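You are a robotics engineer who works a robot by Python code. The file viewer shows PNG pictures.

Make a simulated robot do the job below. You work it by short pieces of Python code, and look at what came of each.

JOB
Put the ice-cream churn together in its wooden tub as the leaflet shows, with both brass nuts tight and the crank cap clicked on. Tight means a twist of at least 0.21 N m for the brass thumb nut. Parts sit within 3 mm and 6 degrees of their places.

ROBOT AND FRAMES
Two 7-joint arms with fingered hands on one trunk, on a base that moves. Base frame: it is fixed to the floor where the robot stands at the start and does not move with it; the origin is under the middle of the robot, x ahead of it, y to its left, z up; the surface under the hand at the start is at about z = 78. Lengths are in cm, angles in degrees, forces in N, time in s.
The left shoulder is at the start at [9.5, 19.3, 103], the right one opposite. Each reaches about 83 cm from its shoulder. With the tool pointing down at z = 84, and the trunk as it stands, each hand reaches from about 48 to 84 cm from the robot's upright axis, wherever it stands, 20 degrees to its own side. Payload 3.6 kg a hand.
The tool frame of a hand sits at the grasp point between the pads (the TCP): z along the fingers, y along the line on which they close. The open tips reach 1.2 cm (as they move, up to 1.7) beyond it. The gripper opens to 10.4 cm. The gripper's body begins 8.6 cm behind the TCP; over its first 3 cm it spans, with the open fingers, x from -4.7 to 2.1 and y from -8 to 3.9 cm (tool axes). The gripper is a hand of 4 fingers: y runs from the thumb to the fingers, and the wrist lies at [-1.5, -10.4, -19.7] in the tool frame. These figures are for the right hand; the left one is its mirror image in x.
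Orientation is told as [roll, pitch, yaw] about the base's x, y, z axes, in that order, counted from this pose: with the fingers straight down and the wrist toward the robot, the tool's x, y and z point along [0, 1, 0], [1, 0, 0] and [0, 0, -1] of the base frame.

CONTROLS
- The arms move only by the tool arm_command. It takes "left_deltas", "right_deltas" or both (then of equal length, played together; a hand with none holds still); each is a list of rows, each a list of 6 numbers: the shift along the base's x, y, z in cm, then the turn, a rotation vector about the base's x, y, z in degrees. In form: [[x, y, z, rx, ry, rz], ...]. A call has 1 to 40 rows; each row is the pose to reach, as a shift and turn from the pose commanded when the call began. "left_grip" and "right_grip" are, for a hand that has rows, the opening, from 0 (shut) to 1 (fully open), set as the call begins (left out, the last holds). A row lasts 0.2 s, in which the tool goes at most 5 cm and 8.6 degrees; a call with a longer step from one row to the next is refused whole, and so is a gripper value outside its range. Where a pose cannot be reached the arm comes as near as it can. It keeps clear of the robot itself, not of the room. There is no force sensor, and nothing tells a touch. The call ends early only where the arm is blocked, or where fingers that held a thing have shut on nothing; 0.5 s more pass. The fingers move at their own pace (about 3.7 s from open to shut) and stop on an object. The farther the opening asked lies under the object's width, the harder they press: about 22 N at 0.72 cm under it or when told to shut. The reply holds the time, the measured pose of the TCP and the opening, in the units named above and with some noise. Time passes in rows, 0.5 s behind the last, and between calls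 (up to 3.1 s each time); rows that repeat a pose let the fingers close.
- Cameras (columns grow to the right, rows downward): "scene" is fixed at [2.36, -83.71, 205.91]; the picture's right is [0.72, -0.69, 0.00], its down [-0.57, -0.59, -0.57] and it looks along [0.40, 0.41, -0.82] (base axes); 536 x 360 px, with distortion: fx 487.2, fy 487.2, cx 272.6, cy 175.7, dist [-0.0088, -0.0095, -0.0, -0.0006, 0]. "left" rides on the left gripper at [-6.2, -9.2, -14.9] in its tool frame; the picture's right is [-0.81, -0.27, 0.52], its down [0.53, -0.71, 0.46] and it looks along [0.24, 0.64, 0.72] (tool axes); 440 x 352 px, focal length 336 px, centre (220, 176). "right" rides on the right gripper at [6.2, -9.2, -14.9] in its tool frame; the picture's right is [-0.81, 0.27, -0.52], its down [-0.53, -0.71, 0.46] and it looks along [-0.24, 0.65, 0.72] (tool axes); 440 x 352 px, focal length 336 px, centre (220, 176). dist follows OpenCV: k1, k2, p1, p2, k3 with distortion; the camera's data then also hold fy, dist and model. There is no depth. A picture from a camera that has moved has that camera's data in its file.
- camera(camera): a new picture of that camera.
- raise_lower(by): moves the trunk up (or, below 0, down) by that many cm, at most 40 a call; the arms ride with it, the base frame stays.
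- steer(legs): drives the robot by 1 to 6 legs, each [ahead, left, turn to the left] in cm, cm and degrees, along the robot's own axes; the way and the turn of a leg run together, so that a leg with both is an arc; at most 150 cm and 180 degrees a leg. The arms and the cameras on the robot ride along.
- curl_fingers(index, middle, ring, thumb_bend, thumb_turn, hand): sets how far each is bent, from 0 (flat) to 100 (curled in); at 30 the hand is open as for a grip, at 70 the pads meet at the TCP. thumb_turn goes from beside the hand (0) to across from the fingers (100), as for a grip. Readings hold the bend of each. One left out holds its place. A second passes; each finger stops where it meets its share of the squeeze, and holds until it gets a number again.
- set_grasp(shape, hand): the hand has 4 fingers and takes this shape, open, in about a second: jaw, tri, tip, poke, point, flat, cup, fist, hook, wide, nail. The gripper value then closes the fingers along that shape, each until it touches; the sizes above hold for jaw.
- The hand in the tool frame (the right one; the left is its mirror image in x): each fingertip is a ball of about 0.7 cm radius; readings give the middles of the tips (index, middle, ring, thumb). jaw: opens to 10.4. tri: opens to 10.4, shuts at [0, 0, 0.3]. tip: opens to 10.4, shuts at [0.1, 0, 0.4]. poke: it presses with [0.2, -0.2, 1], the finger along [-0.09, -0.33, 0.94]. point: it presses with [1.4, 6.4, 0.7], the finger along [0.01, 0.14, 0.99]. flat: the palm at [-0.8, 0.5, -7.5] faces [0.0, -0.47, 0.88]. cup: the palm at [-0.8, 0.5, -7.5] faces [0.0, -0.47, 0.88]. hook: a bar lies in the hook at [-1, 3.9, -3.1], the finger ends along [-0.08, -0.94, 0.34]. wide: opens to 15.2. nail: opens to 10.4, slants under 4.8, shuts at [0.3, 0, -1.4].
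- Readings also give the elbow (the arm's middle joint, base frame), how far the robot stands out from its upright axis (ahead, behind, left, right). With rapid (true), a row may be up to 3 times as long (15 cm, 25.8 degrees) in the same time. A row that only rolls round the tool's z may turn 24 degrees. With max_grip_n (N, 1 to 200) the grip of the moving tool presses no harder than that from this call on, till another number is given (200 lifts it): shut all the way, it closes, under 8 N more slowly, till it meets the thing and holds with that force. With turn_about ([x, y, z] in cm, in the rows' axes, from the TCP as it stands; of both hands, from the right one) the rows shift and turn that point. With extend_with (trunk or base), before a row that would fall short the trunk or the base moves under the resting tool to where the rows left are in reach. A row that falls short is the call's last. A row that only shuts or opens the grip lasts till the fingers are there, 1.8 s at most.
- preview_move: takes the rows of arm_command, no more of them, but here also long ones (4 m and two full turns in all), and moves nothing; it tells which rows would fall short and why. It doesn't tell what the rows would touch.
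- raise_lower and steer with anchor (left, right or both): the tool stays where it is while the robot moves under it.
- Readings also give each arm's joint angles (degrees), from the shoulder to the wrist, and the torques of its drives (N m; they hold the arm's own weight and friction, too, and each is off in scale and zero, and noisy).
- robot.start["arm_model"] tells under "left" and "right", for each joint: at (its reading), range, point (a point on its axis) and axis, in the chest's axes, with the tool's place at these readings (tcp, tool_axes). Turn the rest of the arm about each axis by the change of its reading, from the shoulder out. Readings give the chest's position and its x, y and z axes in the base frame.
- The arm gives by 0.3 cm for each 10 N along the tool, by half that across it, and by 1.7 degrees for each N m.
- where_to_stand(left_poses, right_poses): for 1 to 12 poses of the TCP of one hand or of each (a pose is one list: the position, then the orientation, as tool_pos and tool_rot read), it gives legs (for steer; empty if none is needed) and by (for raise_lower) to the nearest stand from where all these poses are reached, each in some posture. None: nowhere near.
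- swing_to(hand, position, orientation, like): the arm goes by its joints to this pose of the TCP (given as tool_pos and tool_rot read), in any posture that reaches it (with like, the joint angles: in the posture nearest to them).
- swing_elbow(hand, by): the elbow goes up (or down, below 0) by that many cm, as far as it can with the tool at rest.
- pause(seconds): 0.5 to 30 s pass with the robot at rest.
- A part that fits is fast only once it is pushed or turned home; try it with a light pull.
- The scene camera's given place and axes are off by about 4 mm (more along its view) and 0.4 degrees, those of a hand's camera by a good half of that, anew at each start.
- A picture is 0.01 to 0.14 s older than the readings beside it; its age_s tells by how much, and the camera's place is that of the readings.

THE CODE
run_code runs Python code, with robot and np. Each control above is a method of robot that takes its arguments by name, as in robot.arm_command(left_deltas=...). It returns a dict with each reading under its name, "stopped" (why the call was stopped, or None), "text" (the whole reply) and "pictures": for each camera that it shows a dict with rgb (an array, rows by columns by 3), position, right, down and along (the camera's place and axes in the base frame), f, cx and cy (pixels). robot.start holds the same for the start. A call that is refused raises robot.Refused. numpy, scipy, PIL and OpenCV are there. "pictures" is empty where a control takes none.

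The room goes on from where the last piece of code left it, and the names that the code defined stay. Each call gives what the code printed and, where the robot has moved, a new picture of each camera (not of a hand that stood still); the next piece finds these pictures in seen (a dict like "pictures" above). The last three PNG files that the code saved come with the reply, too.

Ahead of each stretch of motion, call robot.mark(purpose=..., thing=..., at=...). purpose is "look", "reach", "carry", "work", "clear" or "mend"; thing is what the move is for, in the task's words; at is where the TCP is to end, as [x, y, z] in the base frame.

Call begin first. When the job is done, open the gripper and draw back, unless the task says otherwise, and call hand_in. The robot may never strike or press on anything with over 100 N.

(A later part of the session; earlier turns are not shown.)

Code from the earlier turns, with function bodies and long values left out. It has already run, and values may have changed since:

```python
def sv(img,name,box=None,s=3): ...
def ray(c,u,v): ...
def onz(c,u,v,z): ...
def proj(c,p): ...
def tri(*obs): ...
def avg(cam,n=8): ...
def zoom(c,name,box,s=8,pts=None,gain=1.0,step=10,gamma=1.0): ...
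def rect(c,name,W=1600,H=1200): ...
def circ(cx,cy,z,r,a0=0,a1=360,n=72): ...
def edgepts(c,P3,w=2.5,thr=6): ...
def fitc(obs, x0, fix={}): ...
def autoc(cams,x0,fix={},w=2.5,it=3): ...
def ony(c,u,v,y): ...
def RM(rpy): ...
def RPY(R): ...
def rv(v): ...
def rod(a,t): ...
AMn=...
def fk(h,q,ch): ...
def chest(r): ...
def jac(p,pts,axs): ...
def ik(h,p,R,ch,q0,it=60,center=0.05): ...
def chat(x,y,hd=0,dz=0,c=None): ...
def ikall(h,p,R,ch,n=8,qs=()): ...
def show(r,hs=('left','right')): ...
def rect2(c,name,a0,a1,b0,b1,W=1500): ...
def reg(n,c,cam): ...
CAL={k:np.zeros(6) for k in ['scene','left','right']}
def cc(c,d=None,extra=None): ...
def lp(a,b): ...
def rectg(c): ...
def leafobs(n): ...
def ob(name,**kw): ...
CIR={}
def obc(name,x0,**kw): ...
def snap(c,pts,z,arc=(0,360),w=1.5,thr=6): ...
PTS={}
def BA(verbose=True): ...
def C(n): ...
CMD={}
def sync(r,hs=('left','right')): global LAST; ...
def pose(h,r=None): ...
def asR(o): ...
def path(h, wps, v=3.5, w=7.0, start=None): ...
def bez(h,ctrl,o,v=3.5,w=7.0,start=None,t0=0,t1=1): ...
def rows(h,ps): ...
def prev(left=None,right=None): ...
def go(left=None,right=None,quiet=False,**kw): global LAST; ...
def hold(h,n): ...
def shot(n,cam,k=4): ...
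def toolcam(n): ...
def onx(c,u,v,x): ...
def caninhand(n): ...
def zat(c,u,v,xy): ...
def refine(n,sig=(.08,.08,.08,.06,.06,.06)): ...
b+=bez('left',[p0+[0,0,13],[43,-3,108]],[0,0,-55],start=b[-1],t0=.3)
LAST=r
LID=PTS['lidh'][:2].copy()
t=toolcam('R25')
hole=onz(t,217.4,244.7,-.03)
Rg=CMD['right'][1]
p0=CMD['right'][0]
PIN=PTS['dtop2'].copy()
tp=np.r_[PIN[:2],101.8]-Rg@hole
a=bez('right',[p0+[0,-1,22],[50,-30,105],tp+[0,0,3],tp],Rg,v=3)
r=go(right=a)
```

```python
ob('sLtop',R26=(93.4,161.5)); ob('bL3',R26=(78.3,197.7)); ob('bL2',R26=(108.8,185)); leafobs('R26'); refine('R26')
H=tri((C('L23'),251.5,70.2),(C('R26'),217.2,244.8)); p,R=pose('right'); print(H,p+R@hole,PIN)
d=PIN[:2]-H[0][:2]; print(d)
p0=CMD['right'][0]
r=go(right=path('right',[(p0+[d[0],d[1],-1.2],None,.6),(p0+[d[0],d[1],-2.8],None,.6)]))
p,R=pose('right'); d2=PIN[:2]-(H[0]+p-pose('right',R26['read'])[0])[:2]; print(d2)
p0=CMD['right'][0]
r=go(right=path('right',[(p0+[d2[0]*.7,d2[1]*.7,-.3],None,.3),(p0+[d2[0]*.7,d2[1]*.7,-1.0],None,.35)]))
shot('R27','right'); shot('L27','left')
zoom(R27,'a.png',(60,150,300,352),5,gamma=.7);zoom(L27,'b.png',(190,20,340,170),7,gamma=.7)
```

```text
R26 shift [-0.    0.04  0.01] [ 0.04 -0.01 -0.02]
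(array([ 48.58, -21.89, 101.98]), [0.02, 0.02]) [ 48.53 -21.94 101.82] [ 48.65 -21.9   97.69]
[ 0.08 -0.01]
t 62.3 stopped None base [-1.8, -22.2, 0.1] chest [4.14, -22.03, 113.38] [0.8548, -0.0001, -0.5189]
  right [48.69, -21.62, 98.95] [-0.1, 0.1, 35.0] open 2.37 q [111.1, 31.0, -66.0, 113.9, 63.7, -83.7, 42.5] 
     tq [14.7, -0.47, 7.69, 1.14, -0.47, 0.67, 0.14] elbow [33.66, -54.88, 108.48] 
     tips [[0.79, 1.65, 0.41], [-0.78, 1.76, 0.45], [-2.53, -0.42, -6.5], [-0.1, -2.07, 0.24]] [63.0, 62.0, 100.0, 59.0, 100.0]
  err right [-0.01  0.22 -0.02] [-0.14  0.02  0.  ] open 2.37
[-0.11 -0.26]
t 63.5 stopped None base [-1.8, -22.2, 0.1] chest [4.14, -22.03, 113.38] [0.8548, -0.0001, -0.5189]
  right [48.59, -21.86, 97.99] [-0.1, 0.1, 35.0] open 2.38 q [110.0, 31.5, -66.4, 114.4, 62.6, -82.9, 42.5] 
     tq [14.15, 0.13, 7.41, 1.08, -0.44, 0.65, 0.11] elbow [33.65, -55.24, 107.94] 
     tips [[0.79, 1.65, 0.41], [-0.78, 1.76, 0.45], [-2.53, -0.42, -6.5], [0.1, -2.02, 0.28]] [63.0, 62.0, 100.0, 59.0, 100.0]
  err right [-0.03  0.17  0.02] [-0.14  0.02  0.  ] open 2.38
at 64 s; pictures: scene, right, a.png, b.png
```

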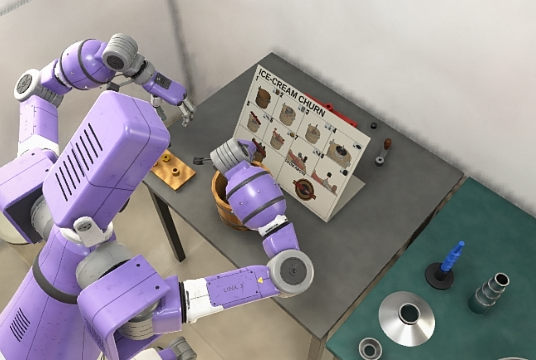

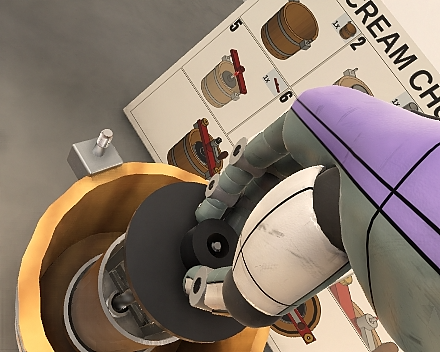

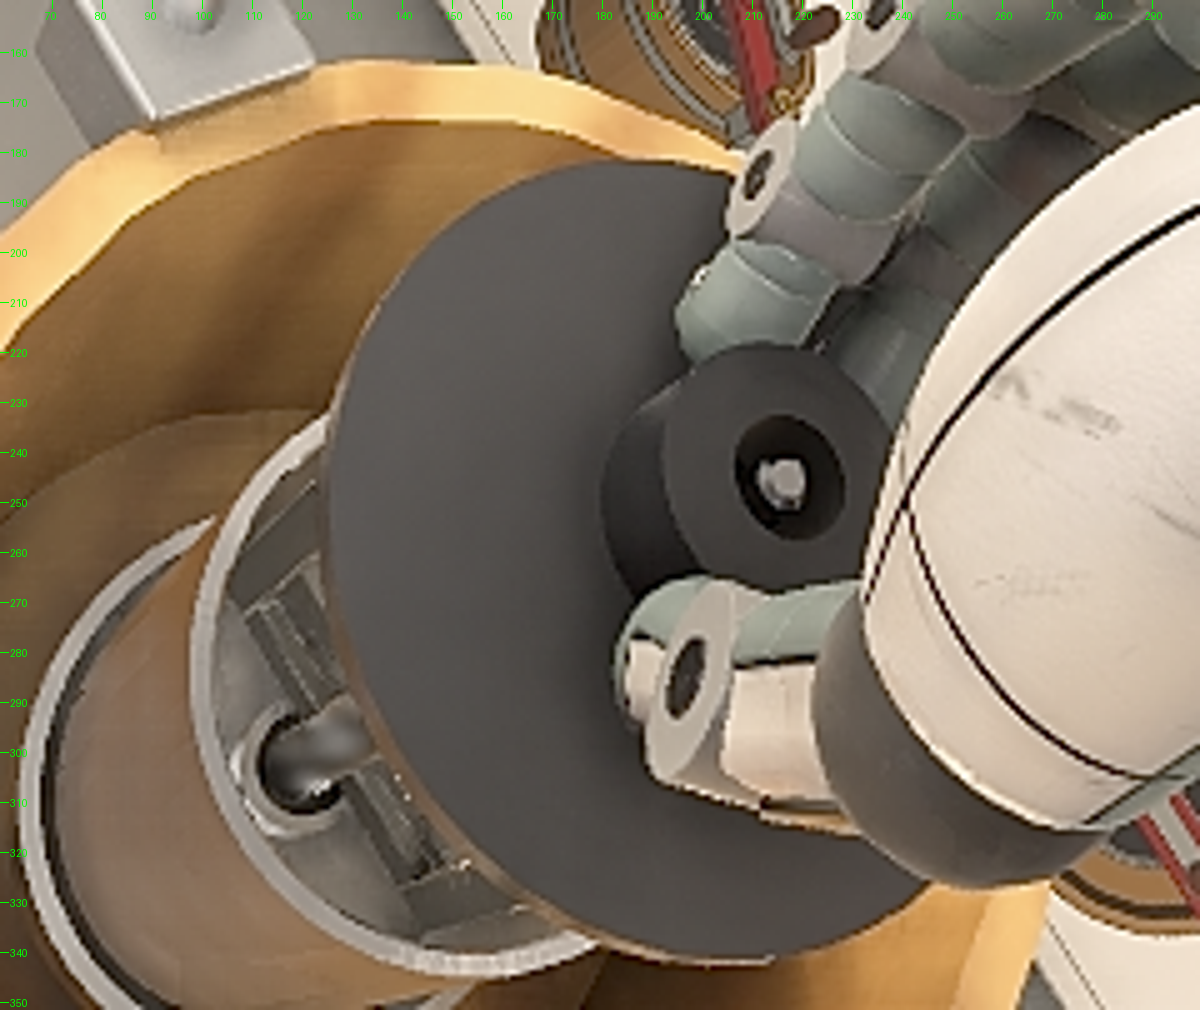

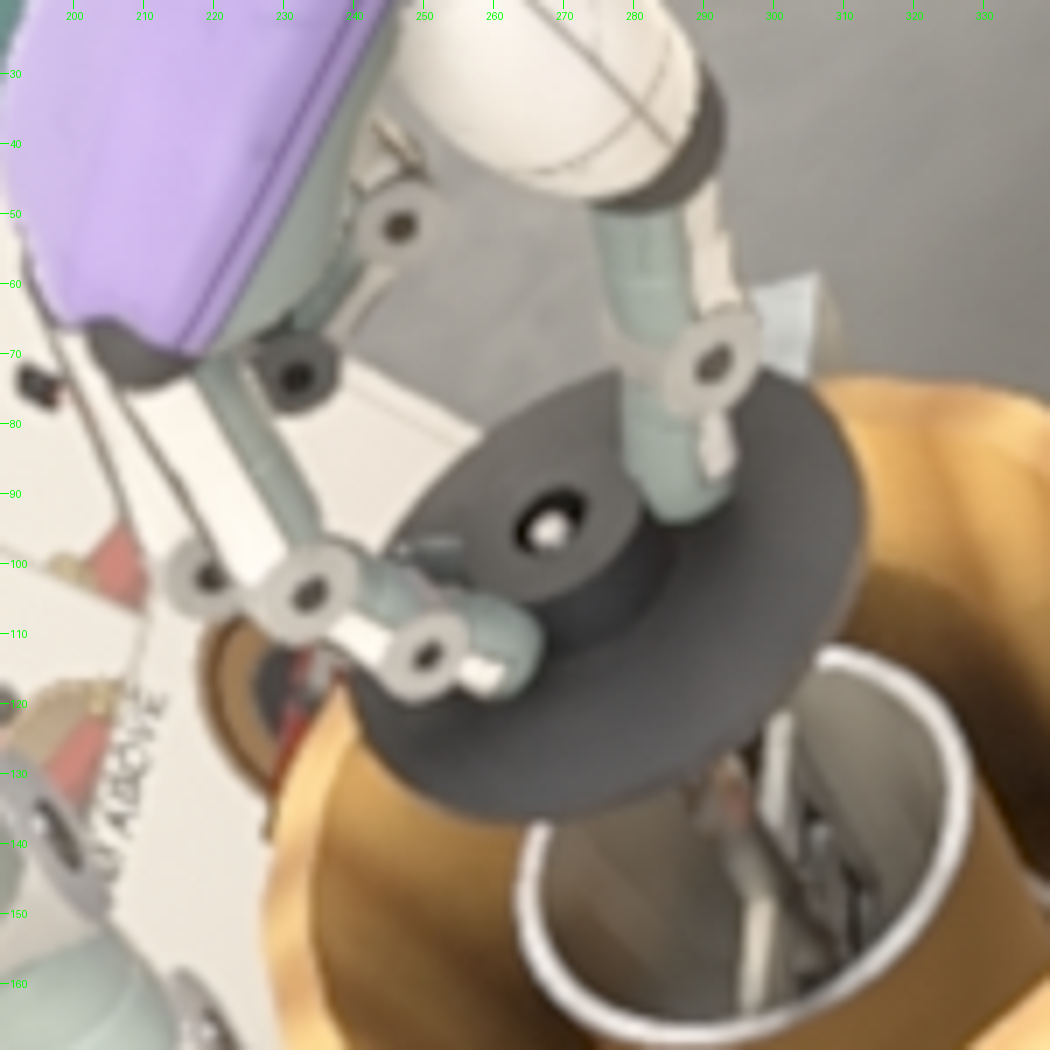

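```python
p0=CMD['right'][0]
r=go(right=path('right',[(p0+[.1,0,-2.6],None,.5)]))
e=pose('right')[0]-CMD['right'][0]
if e[2]<.2:
    p0=CMD['right'][0]; p=pose('right')[0]; d=np.array([48.9,-21.9])-(p[:2]+[.07,-.03])
    r=go(right=path('right',[(p0+[d[0],d[1],-3.2],None,.7)]))
shot('R28','right'); shot('L28','left')
zoom(R28,'a.png',(60,150,300,352),5,gamma=.7);zoom(L28,'b.png',(210,30,360,190),7,gamma=.7)
```

```text
t 65.2 stopped None base [-1.8, -22.2, 0.1] chest [4.14, -22.03, 113.38] [0.8548, -0.0001, -0.5189]
  right [48.68, -21.98, 95.56] [-0.1, 0.1, 35.0] open 2.46 q [107.0, 32.2, -67.8, 114.9, 59.5, -80.8, 42.4] 
     tq [14.0, -0.34, 7.58, 1.43, -0.4, 0.6, 0.13] elbow [33.13, -55.47, 106.54] 
     tips [[0.79, 1.65, 0.41], [-0.9, 1.73, 0.27], [-2.53, -0.42, -6.5], [0.1, -2.02, 0.28]] [63.0, 63.0, 100.0, 59.0, 100.0]
  err right [-0.04  0.05  0.19] [-0.14  0.02  0.  ] open 2.46
t 66.5 stopped None base [-1.8, -22.2, 0.1] chest [4.14, -22.03, 113.38] [0.8548, -0.0001, -0.5189]
  right [48.77, -21.96, 92.25] [-0.1, 0.0, 35.0] open 2.46 q [104.3, 33.0, -70.7, 114.9, 55.9, -77.3, 42.8] 
     tq [14.72, 0.01, 7.52, 1.55, -0.27, 0.64, 0.14] elbow [32.83, -56.18, 105.09] 
     tips [[0.79, 1.65, 0.41], [-0.9, 1.73, 0.27], [-2.53, -0.42, -6.5], [0.02, -2.11, 0.14]] [63.0, 63.0, 100.0, 59.0, 100.0]
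  err right [-0.1  -0.04  0.08] [-0.08 -0.06 -0.  ] open 2.46
at 67 s; pictures: scene, right, a.png, b.png
```

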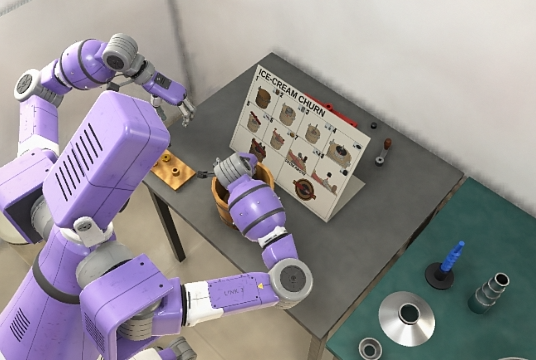

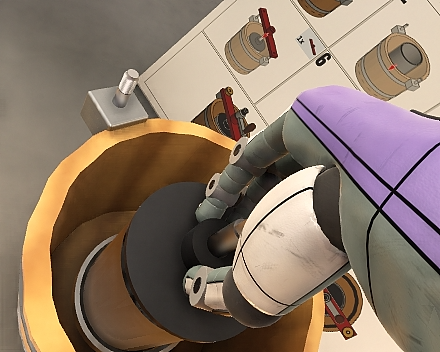

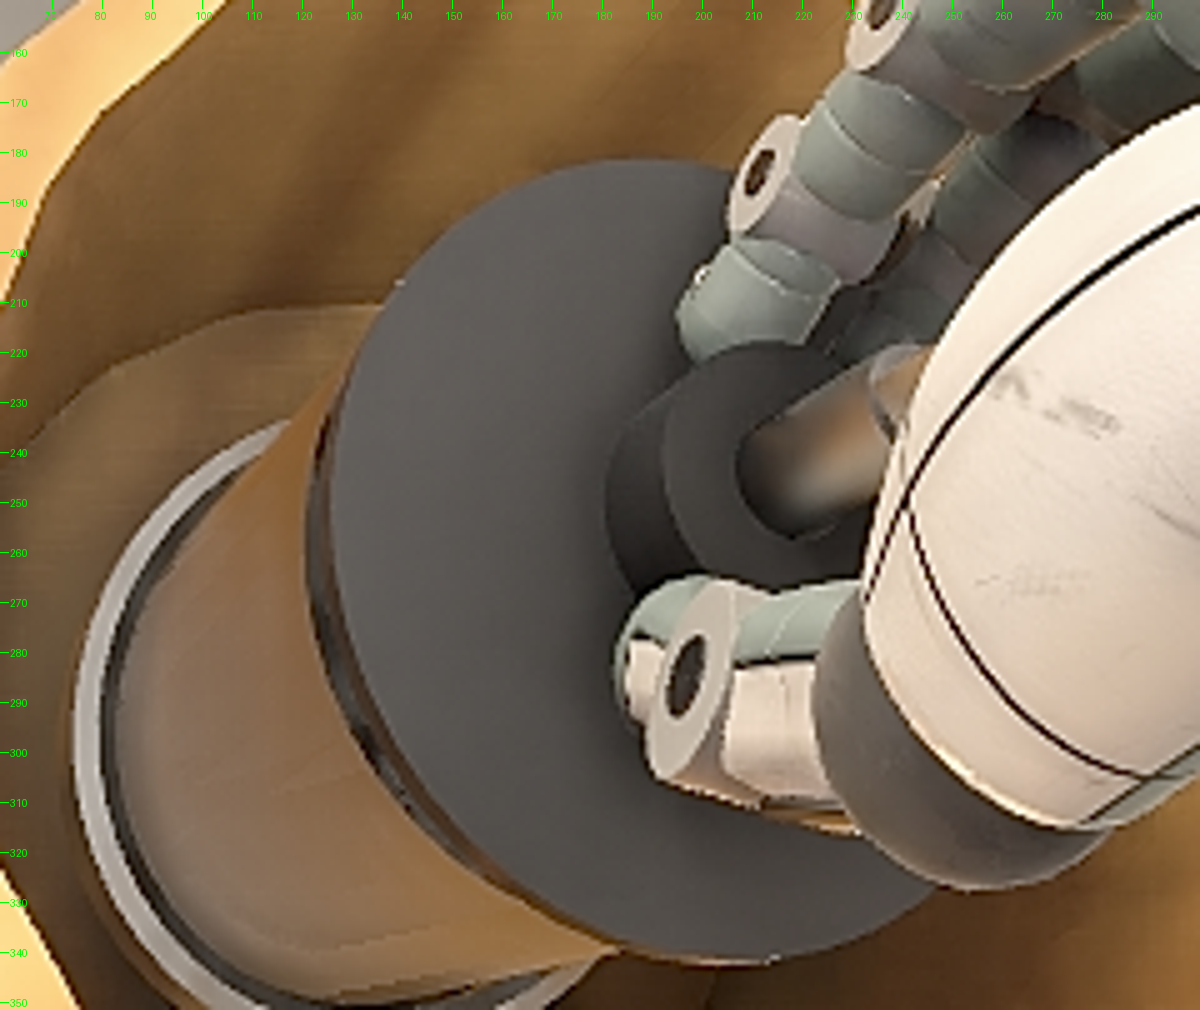

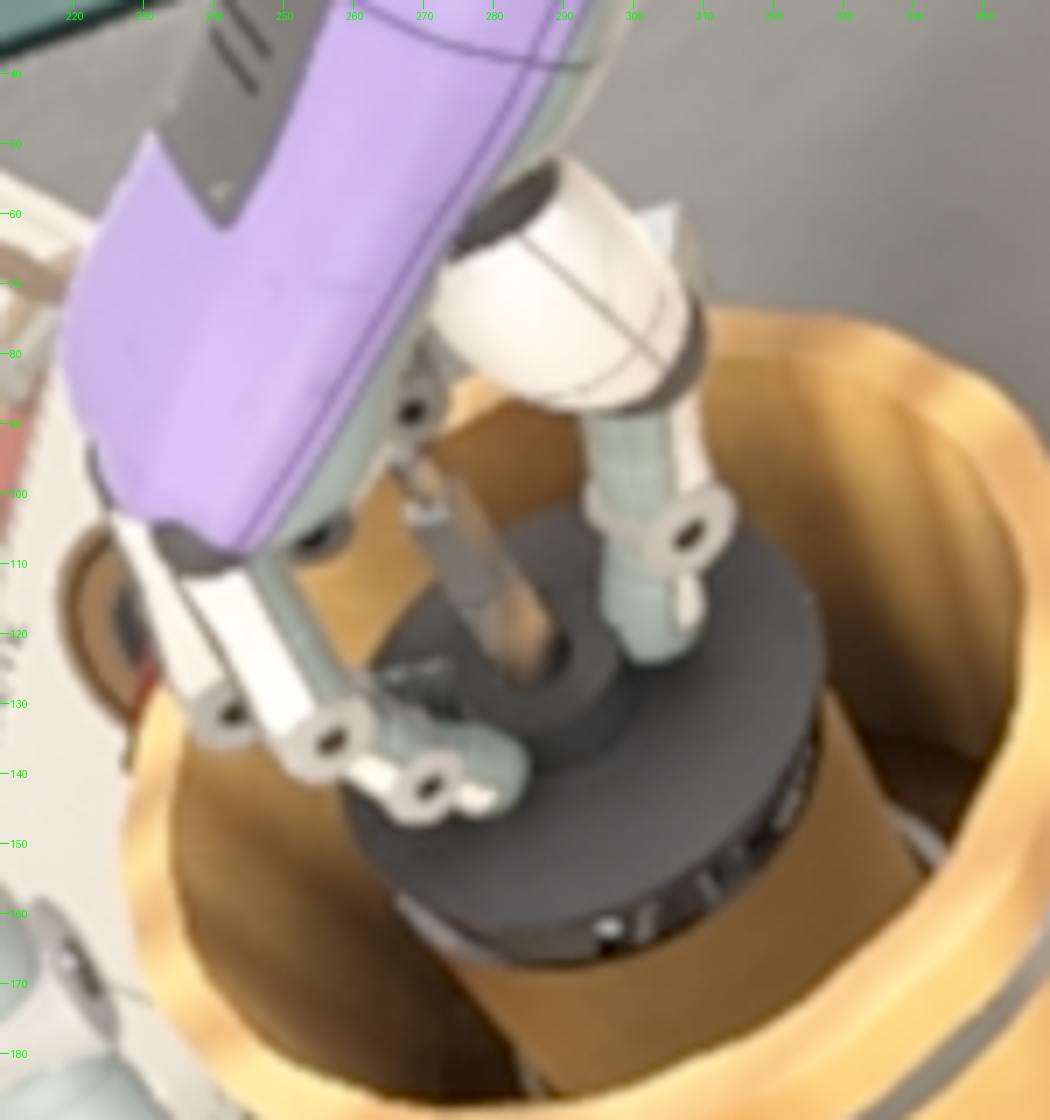

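```python
p0=CMD['right'][0]
r=go(right=path('right',[(p0+[.08,.1,-.4],None,.4),(p0+[.08,.1,-1.55],None,.4)]))
shot('R29','right'); shot('L29','left')
zoom(R29,'a.png',(60,150,300,352),5,gamma=.7);zoom(L29,'b.png',(210,30,360,190),7,gamma=.7)
```

```text
t 67.9 stopped None base [-1.8, -22.2, 0.1] chest [4.13, -22.02, 113.38] [0.8549, -0.0001, -0.5188]
  right [48.94, -21.78, 90.68] [-0.1, 0.1, 35.0] open 2.46 q [102.6, 32.7, -71.6, 114.2, 53.9, -75.9, 42.7] 
     tq [12.96, -0.19, 6.75, 1.81, -0.38, 0.44, 0.1] elbow [32.14, -55.66, 104.2] 
     tips [[0.82, 1.6, 0.29], [-0.9, 1.73, 0.27], [-2.53, -0.42, -6.5], [-0.01, -2.09, 0.41]] [63.0, 63.0, 100.0, 59.0, 100.0]
  err right [-0.01  0.04  0.06] [-0.14  0.02  0.  ] open 2.46
at 68 s; pictures: scene, right, a.png, b.png
```

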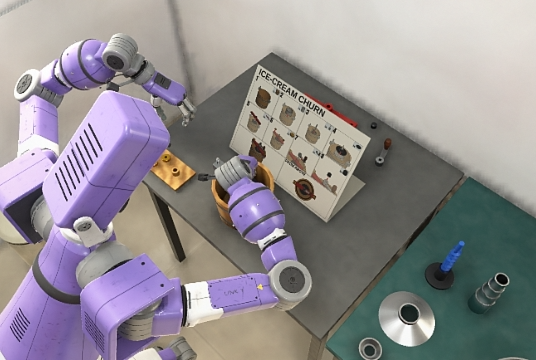

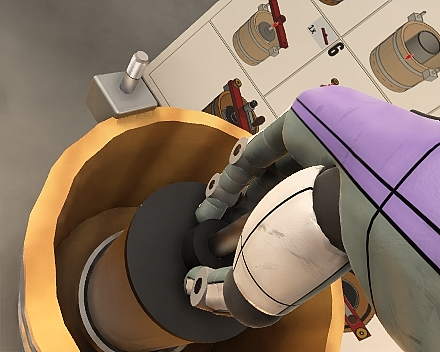

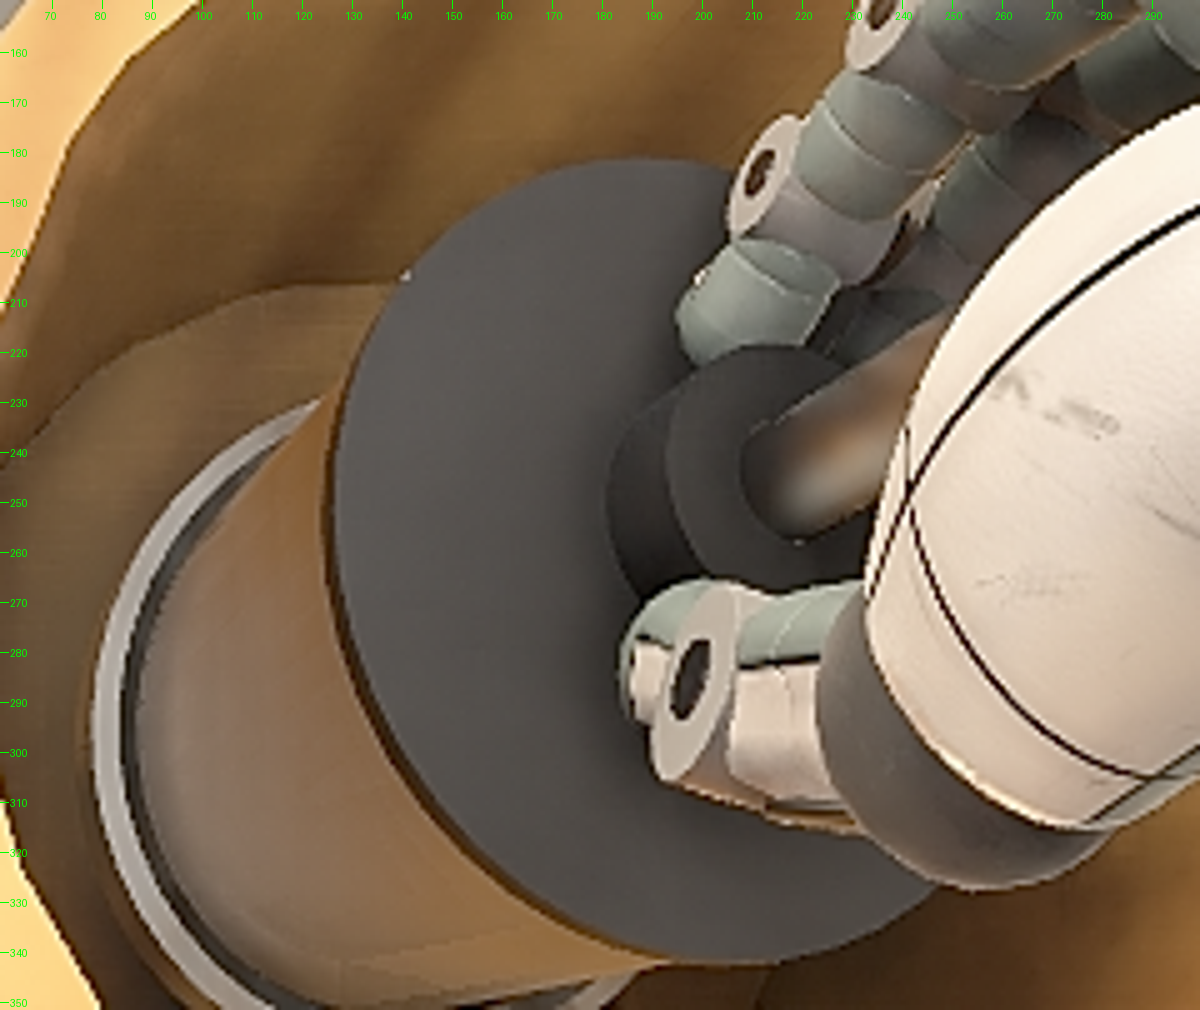

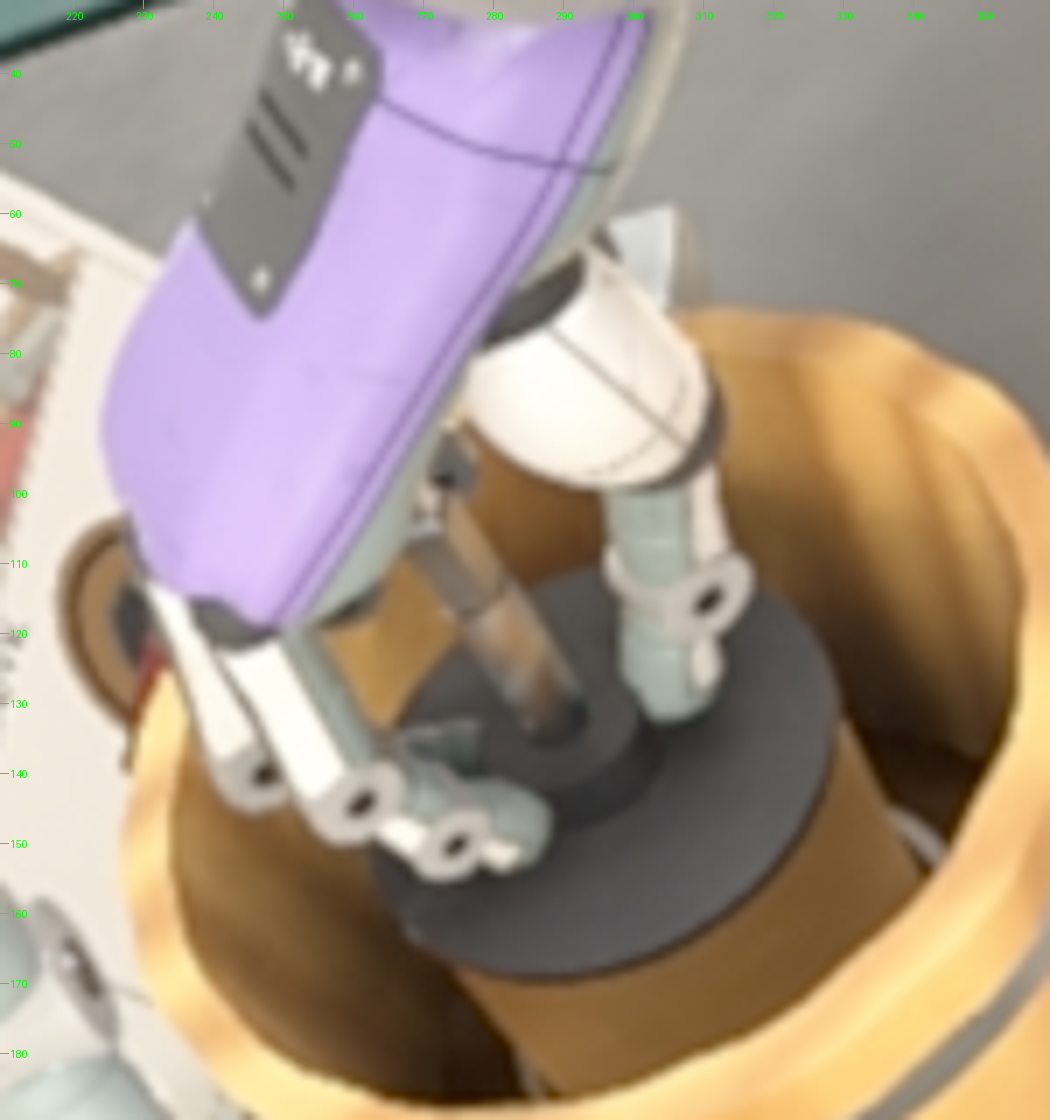

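```python
robot.mark(purpose='work',thing='lid',at=[48.9,-21.85,90.5])
p0=CMD['right'][0]
r=go(right=path('right',[(p0+[-.05,-.05,-.5],None,.25)]))
shot('R30','right'); shot('L30','left')
zoom(R30,'a.png',(60,150,300,352),5,gamma=.7);zoom(L30,'b.png',(210,30,360,190),7,gamma=.7)
```

```text
t 68.8 stopped None base [-1.8, -22.2, 0.1] chest [4.0, -22.06, 113.41] [0.8553, -0.0001, -0.5182]
  right [48.9, -21.78, 90.67] [0.0, -0.2, 35.0] open 2.42 q [102.4, 32.8, -71.5, 114.3, 53.7, -75.7, 42.7] 
     tq [9.77, -0.3, 2.99, 0.65, 0.32, -0.4, -0.08] elbow [32.4, -55.88, 104.25] 
     tips [[0.81, 1.6, 0.39], [-0.9, 1.73, 0.27], [-2.53, -0.42, -6.5], [-0.02, -1.95, 0.24]] [63.0, 63.0, 100.0, 59.0, 100.0]
  err right [0.   0.09 0.55] [ 0.11 -0.16  0.  ] open 2.42
at 69 s; pictures: scene, a.png, b.png
```

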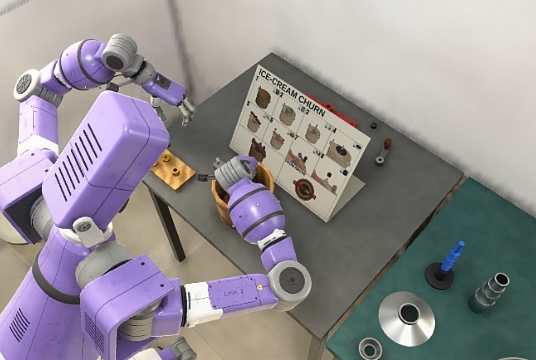

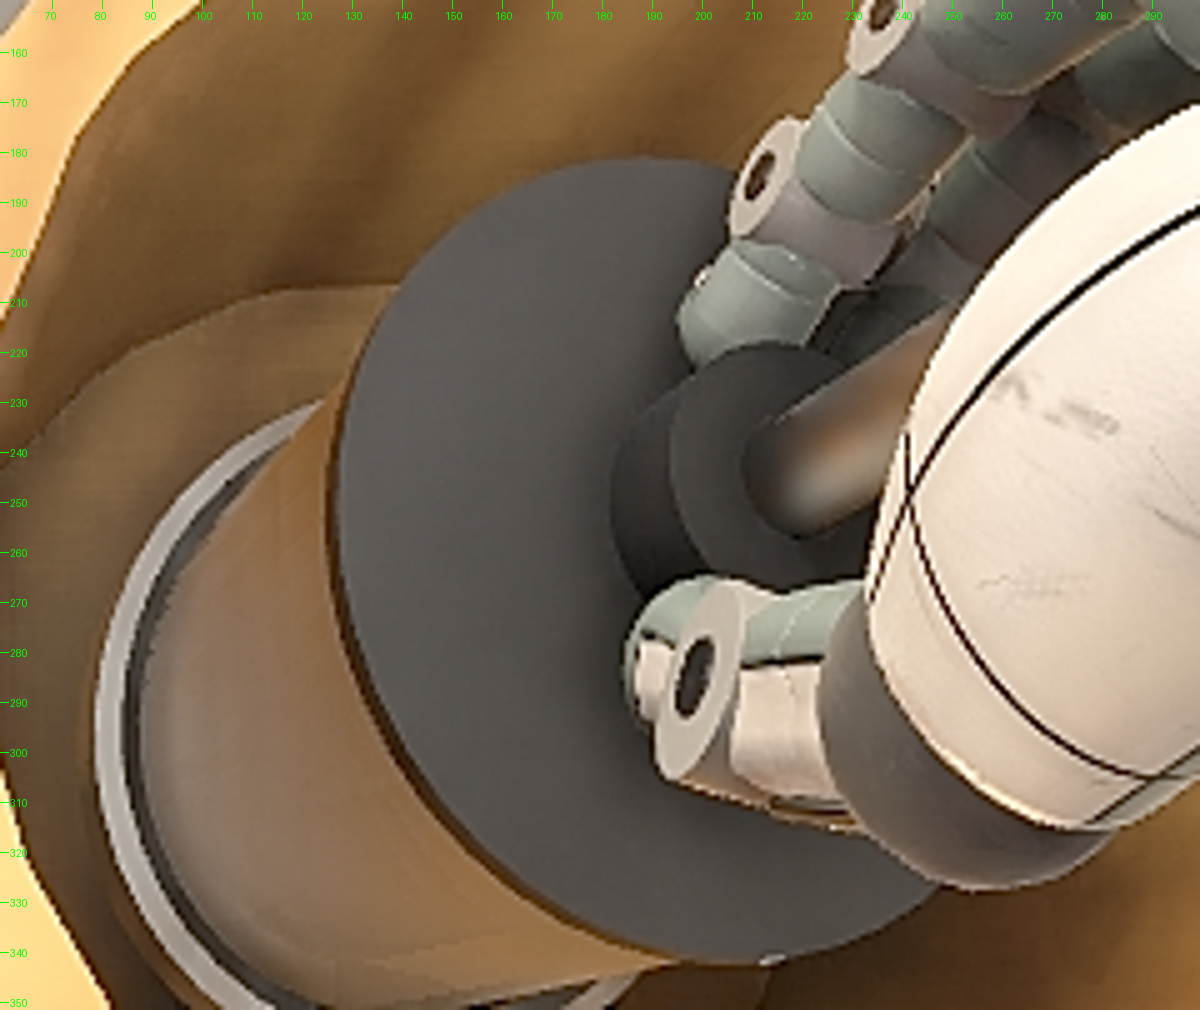

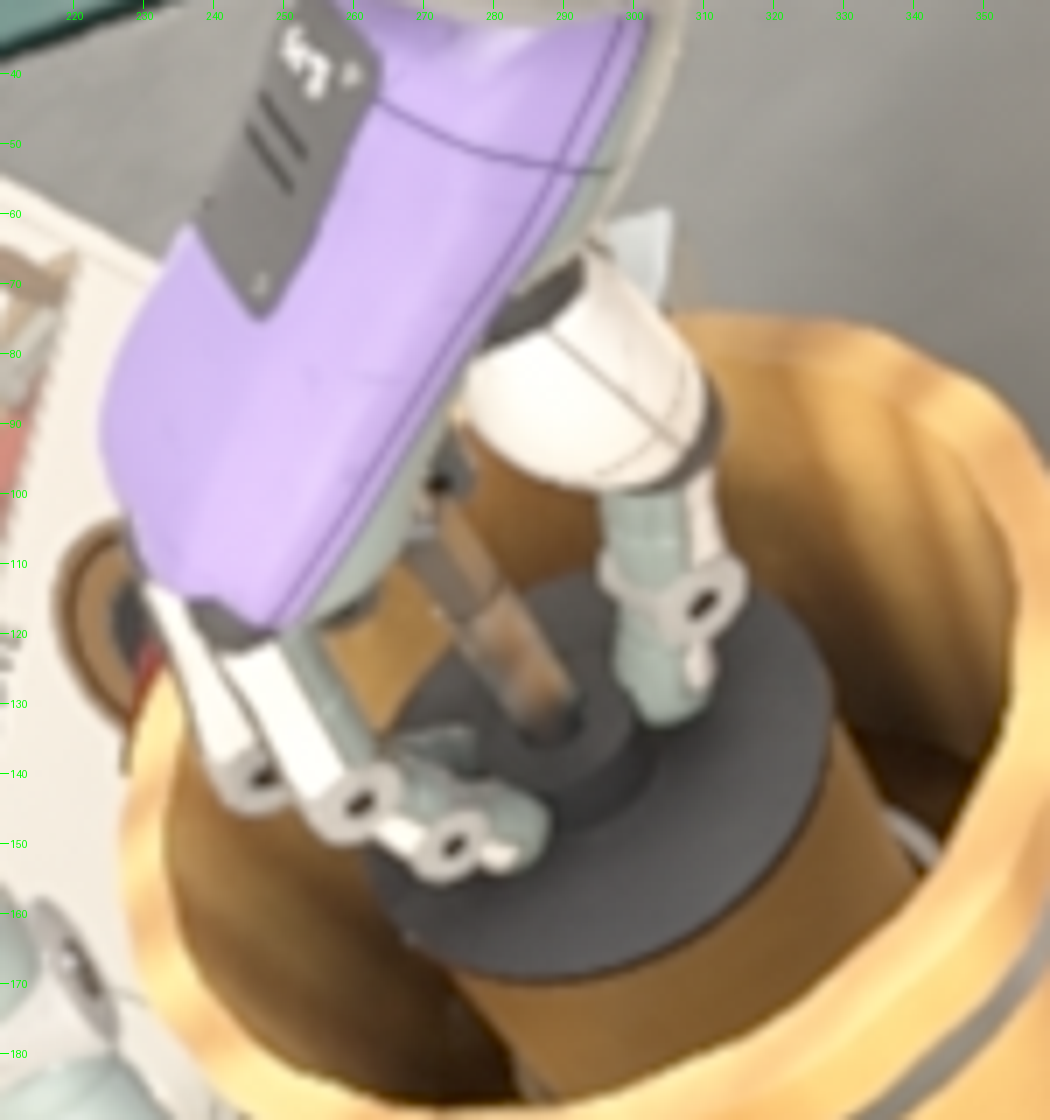

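```python
s=C('S0')
print('bridge',onz(s,304,92,79.3),onz(s,357.3,123,79.3),'hole',onz(s,351,123.7,79.3),'boss',onz(s,328,105.7,81.1))
print('cap',onz(s,373.3,124.3,79.5),'crank',PTS['crh'],tri((s,387.7,140.8),(C('R4'),160.5,12.3)))
print('table',[onz(s,*uv,78.05) for uv in [(271.5,52),(464,173),(320,339),(122.5,162)]])
TRc=tri((s,370.3,137.5),(C('R3'),187.3,80),(C('L3'),319.5,18)); TLc=tri((s,257.7,63.5),(C('L0'),160,70)); print(TRc,TLc)
BRc=tri((s,326.3,222),(C('R0'),207.5,204));BLc=tri((s,228.5,146),(C('L0'),295.5,243)); print(BRc,BLc)
LF=[BRc[0],BLc[0],TLc[0],TRc[0]]
eu=LF[1]-LF[0];Lu=np.linalg.norm(eu);eu/=Lu; ev=(LF[3]-LF[0]+LF[2]-LF[1])/2; ev-=eu*(ev@eu);Lv=np.linalg.norm(ev);ev/=Lv
def dleaf(P):
    P=np.atleast_2d(P)-LF[0]; return np.linalg.norm(P-np.clip(P@eu,0,Lu)[:,None]*eu-np.clip(P@ev,0,Lv)[:,None]*ev,axis=1)-.3
def spheres(h,q,ch):
    p,R,pts,axs=fk(h,q,ch); sh,el,wr=pts[1],pts[3],pts[5]; u=pts[4]-wr; u/=np.linalg.norm(u); m=1 if h=='right' else -1
    S=[(wr+axs[5]*2.5,4.8),(wr-axs[5]*2.5,4.8),(wr+u*8,5.6),(wr+u*12,6.3),(wr+u*16,6.2),(wr+u*22,5.5),(el,6.8),((el*2+sh)/3,5.5),((el+sh*2)/3,6)]
    S+=[(p+R@(np.array(x)*[m,1,1]),rr) for x,rr in [((6.3,-9.8,-15.6),2.8),((-1.5,-6.5,-14.5),4.5),((.5,-2,-10),2),((-2.8,-2,-10),2),((.8,2.3,-7.5),1.7),((-3,2.3,-7.5),1.7),((.9,4.2,-2.7),.9),((-.9,4.8,-2.3),.9),((-2.6,2.6,-3),.9)]]
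    return np.array([a for a,b in S]),np.array([b for a,b in S])
def clear(h,q,ch):
    P,rr=spheres(h,q,ch); return float((dleaf(P)-rr).min()),float((106.4-0.058*(P[:,1]+28.5)-P[:,0]-rr).max()*0+(106.4-0.058*(P[:,1]+28.5)-P[:,0]-rr).min())
def chz(z):
    x=np.polyval(np.polyfit([104.02,113.46,131],[7.8,6.0,1.0],2),z); b=np.polyval(np.polyfit([104.02,113.46,131],[36.4,31.2,17],2),z)
    return np.array([x,0,z]),rv([0,b,0])
def swivel(h,p,R,ch,q0):
    q,e,mg,pts=ik(h,p,R,ch,q0)
    if e>.1: return []
    out=[q]; m=AMn[h]
    for sg in (1,-1):
        qq=q.copy(); nprev=None
        for i in range(50):
            pp,RR,pts,axs=fk(h,qq,ch); n=np.linalg.svd(jac(pp,pts,axs))[2][-1]
            n=n*sg if nprev is None else n*np.sign(n@nprev); nprev=n
            qq,e,mg,_=ik(h,p,R,ch,qq+8*n,it=4)
            if e>.1 or mg<3: break
            out.append(qq)
    return out
qR=np.array(LAST['right_joint angles']); T=dict(bridge=[96.3,-12.7,80.9],crank=[91.4,-39.7,79.7],cap=[102.2,-28.6,79.3])
for hd,bx in [(0,28),(30,26),(50,24)]:
  for by in (-12,-22,-34):
    for z in (113.4,121):
      ch=chat(bx,by,hd,c=chz(z)); o=''
      for nm,p in T.items():
        o+=' | '+nm
        for yaw in (-40,0,40,70):
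            sol=swivel('right',p,RM([0,0,yaw]),ch,[100,35+hd,-60,60,60,-55,15-1.2*(yaw-hd)])
            o+=f' {yaw}:'+(f"{max(clear('right',q,ch)[0] for q in sol):.0f}" if sol else '--')
      print(hd,bx,by,z,o)
```

```text
bridge [96.   -1.67 79.3 ] [ 98.49 -24.54  79.3 ] hole [ 96.71 -23.25  79.3 ] boss [ 95.89 -13.19  81.1 ]
cap [101.79 -28.82  79.5 ] crank [ 91.4  -39.68  79.98] (array([ 96.63, -38.01,  83.43]), [0.18, 0.18])
table [array([103.36,  22.85,  78.05]), array([107.82, -61.51,  78.05]), array([ 36.18, -65.19,  78.05]), array([31.72, 18.63, 78.05])]
(array([ 77.82, -42.27, 104.23]), [0.31, 0.08, 0.25]) (array([ 75.72,  -0.28, 104.62]), [0.14, 0.14])
(array([ 62.82, -42.97,  78.32]), [0.0, 0.0]) (array([60.61, -0.96, 78.66]), [0.04, 0.04])
0 28 -12 113.4  | bridge -40:-3 0:-3 40:-2 70:-4 | crank -40:-5 0:-2 40:2 70:2 | cap -40:-4 0:-3 40:-- 70:--
0 28 -12 121  | bridge -40:-- 0:-3 40:-3 70:-- | crank -40:-5 0:-3 40:1 70:-- | cap -40:-- 0:-- 40:-- 70:--
0 28 -22 113.4  | bridge -40:-- 0:-4 40:-3 70:-- | crank -40:-5 0:-1 40:3 70:5 | cap -40:-- 0:-4 40:-- 70:--
0 28 -22 121  | bridge -40:-- 0:-- 40:-- 70:-- | crank -40:-5 0:-2 40:2 70:2 | cap -40:-- 0:-- 40:-- 70:--
0 28 -34 113.4  | bridge -40:-- 0:-- 40:-- 70:-- | crank -40:-5 0:-1 40:2 70:6 | cap -40:-- 0:-- 40:-- 70:--
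0 28 -34 121  | bridge -40:-- 0:-- 40:-- 70:-- | crank -40:-5 0:-1 40:2 70:5 | cap -40:-- 0:-- 40:-- 70:--
30 26 -12 113.4  | bridge -40:0 0:-1 40:1 70:2 | crank -40:-3 0:-3 40:1 70:2 | cap -40:1 0:1 40:2 70:--
30 26 -12 121  | bridge -40:0 0:-0 40:1 70:2 | crank -40:-3 0:-3 40:1 70:0 | cap -40:1 0:1 40:-0 70:--
30 26 -22 113.4  | bridge -40:-0 0:-0 40:1 70:2 | crank -40:-5 0:-1 40:2 70:6 | cap -40:1 0:0 40:2 70:-1
30 26 -22 121  | bridge -40:-1 0:-1 40:1 70:1 | crank -40:-3 0:-2 40:3 70:5 | cap -40:0 0:0 40:0 70:--
30 26 -34 113.4  | bridge -40:-- 0:-2 40:-0 70:0 | crank -40:-3 0:-1 40:3 70:6 | cap -40:-0 0:0 40:1 70:-1
30 26 -34 121  | bridge -40:-- 0:-3 40:-1 70:-- | crank -40:-3 0:-1 40:3 70:6 | cap -40:-- 0:-1 40:-1 70:--
50 24 -12 113.4  | bridge -40:-0 0:-1 40:1 70:3 | crank -40:-2 0:-3 40:-0 70:-1 | cap -40:2 0:2 40:-2 70:--
50 24 -12 121  | bridge -40:1 0:1 40:2 70:4 | crank -40:-2 0:-3 40:-0 70:-- | cap -40:2 0:2 40:-0 70:--
50 24 -22 113.4  | bridge -40:1 0:-1 40:1 70:3 | crank -40:-2 0:-2 40:2 70:4 | cap -40:1 0:2 40:3 70:-1
50 24 -22 121  | bridge -40:1 0:0 40:1 70:2 | crank -40:-2 0:-2 40:2 70:-- | cap -40:2 0:2 40:2 70:--
50 24 -34 113.4  | bridge -40:-1 0:-0 40:1 70:2 | crank -40:-4 0:-1 40:3 70:6 | cap -40:1 0:1 40:2 70:1
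50 24 -34 121  | bridge -40:-3 0:-0 40:1 70:1 | crank -40:-3 0:-1 40:3 70:6 | cap -40:1 0:1 40:2 70:--
at 69 s; pictures: none, as the robot has not moved
```

```python
shot('S30','scene')
def drawbody(c,r,name,box,s,rings=((13,7.8),(38,13.5),(45,13.5)),extra=()):
    ch=chest(r); pts=[]
    for sd,rad in rings:
        a=np.radians(np.arange(0,360,5)); pts.append(proj(c,ch[0]+np.stack([rad*np.cos(a),rad*np.sin(a),-sd+0*a],-1)@ch[1].T))
    for h in('right','left'):
        P,rr=spheres(h,r[h+'_joint angles'],ch)
        for p,q in zip(P,rr):
            d=p-c['position'];d/=np.linalg.norm(d); u=np.cross(d,[0,0,1]);u/=np.linalg.norm(u);v=np.cross(d,u); a=np.radians(np.arange(0,360,8))[:,None]
            pts.append(proj(c,p+q*(u*np.cos(a)+v*np.sin(a))))
    zoom(c,name,box,s,pts=np.vstack(pts+list(extra)),step=20)
r2={'chest position':[6.18,.01,113.35],'chest axes':rv([0,31.27,0]).T,'right_joint angles':[125.9,51.4,-56.3,77.1,78.2,-90.4,7.6],'left_joint angles':[139.5,11.6,-60.7,94.3,71.7,-115.5,73.8]}
drawbody(C('S2'),r2,'a.png',(0,0,340,360),4)
drawbody(C('S30'),LAST,'b.png',(0,20,340,360),4)
```

```text
at 69 s; pictures: a.png, b.png
```

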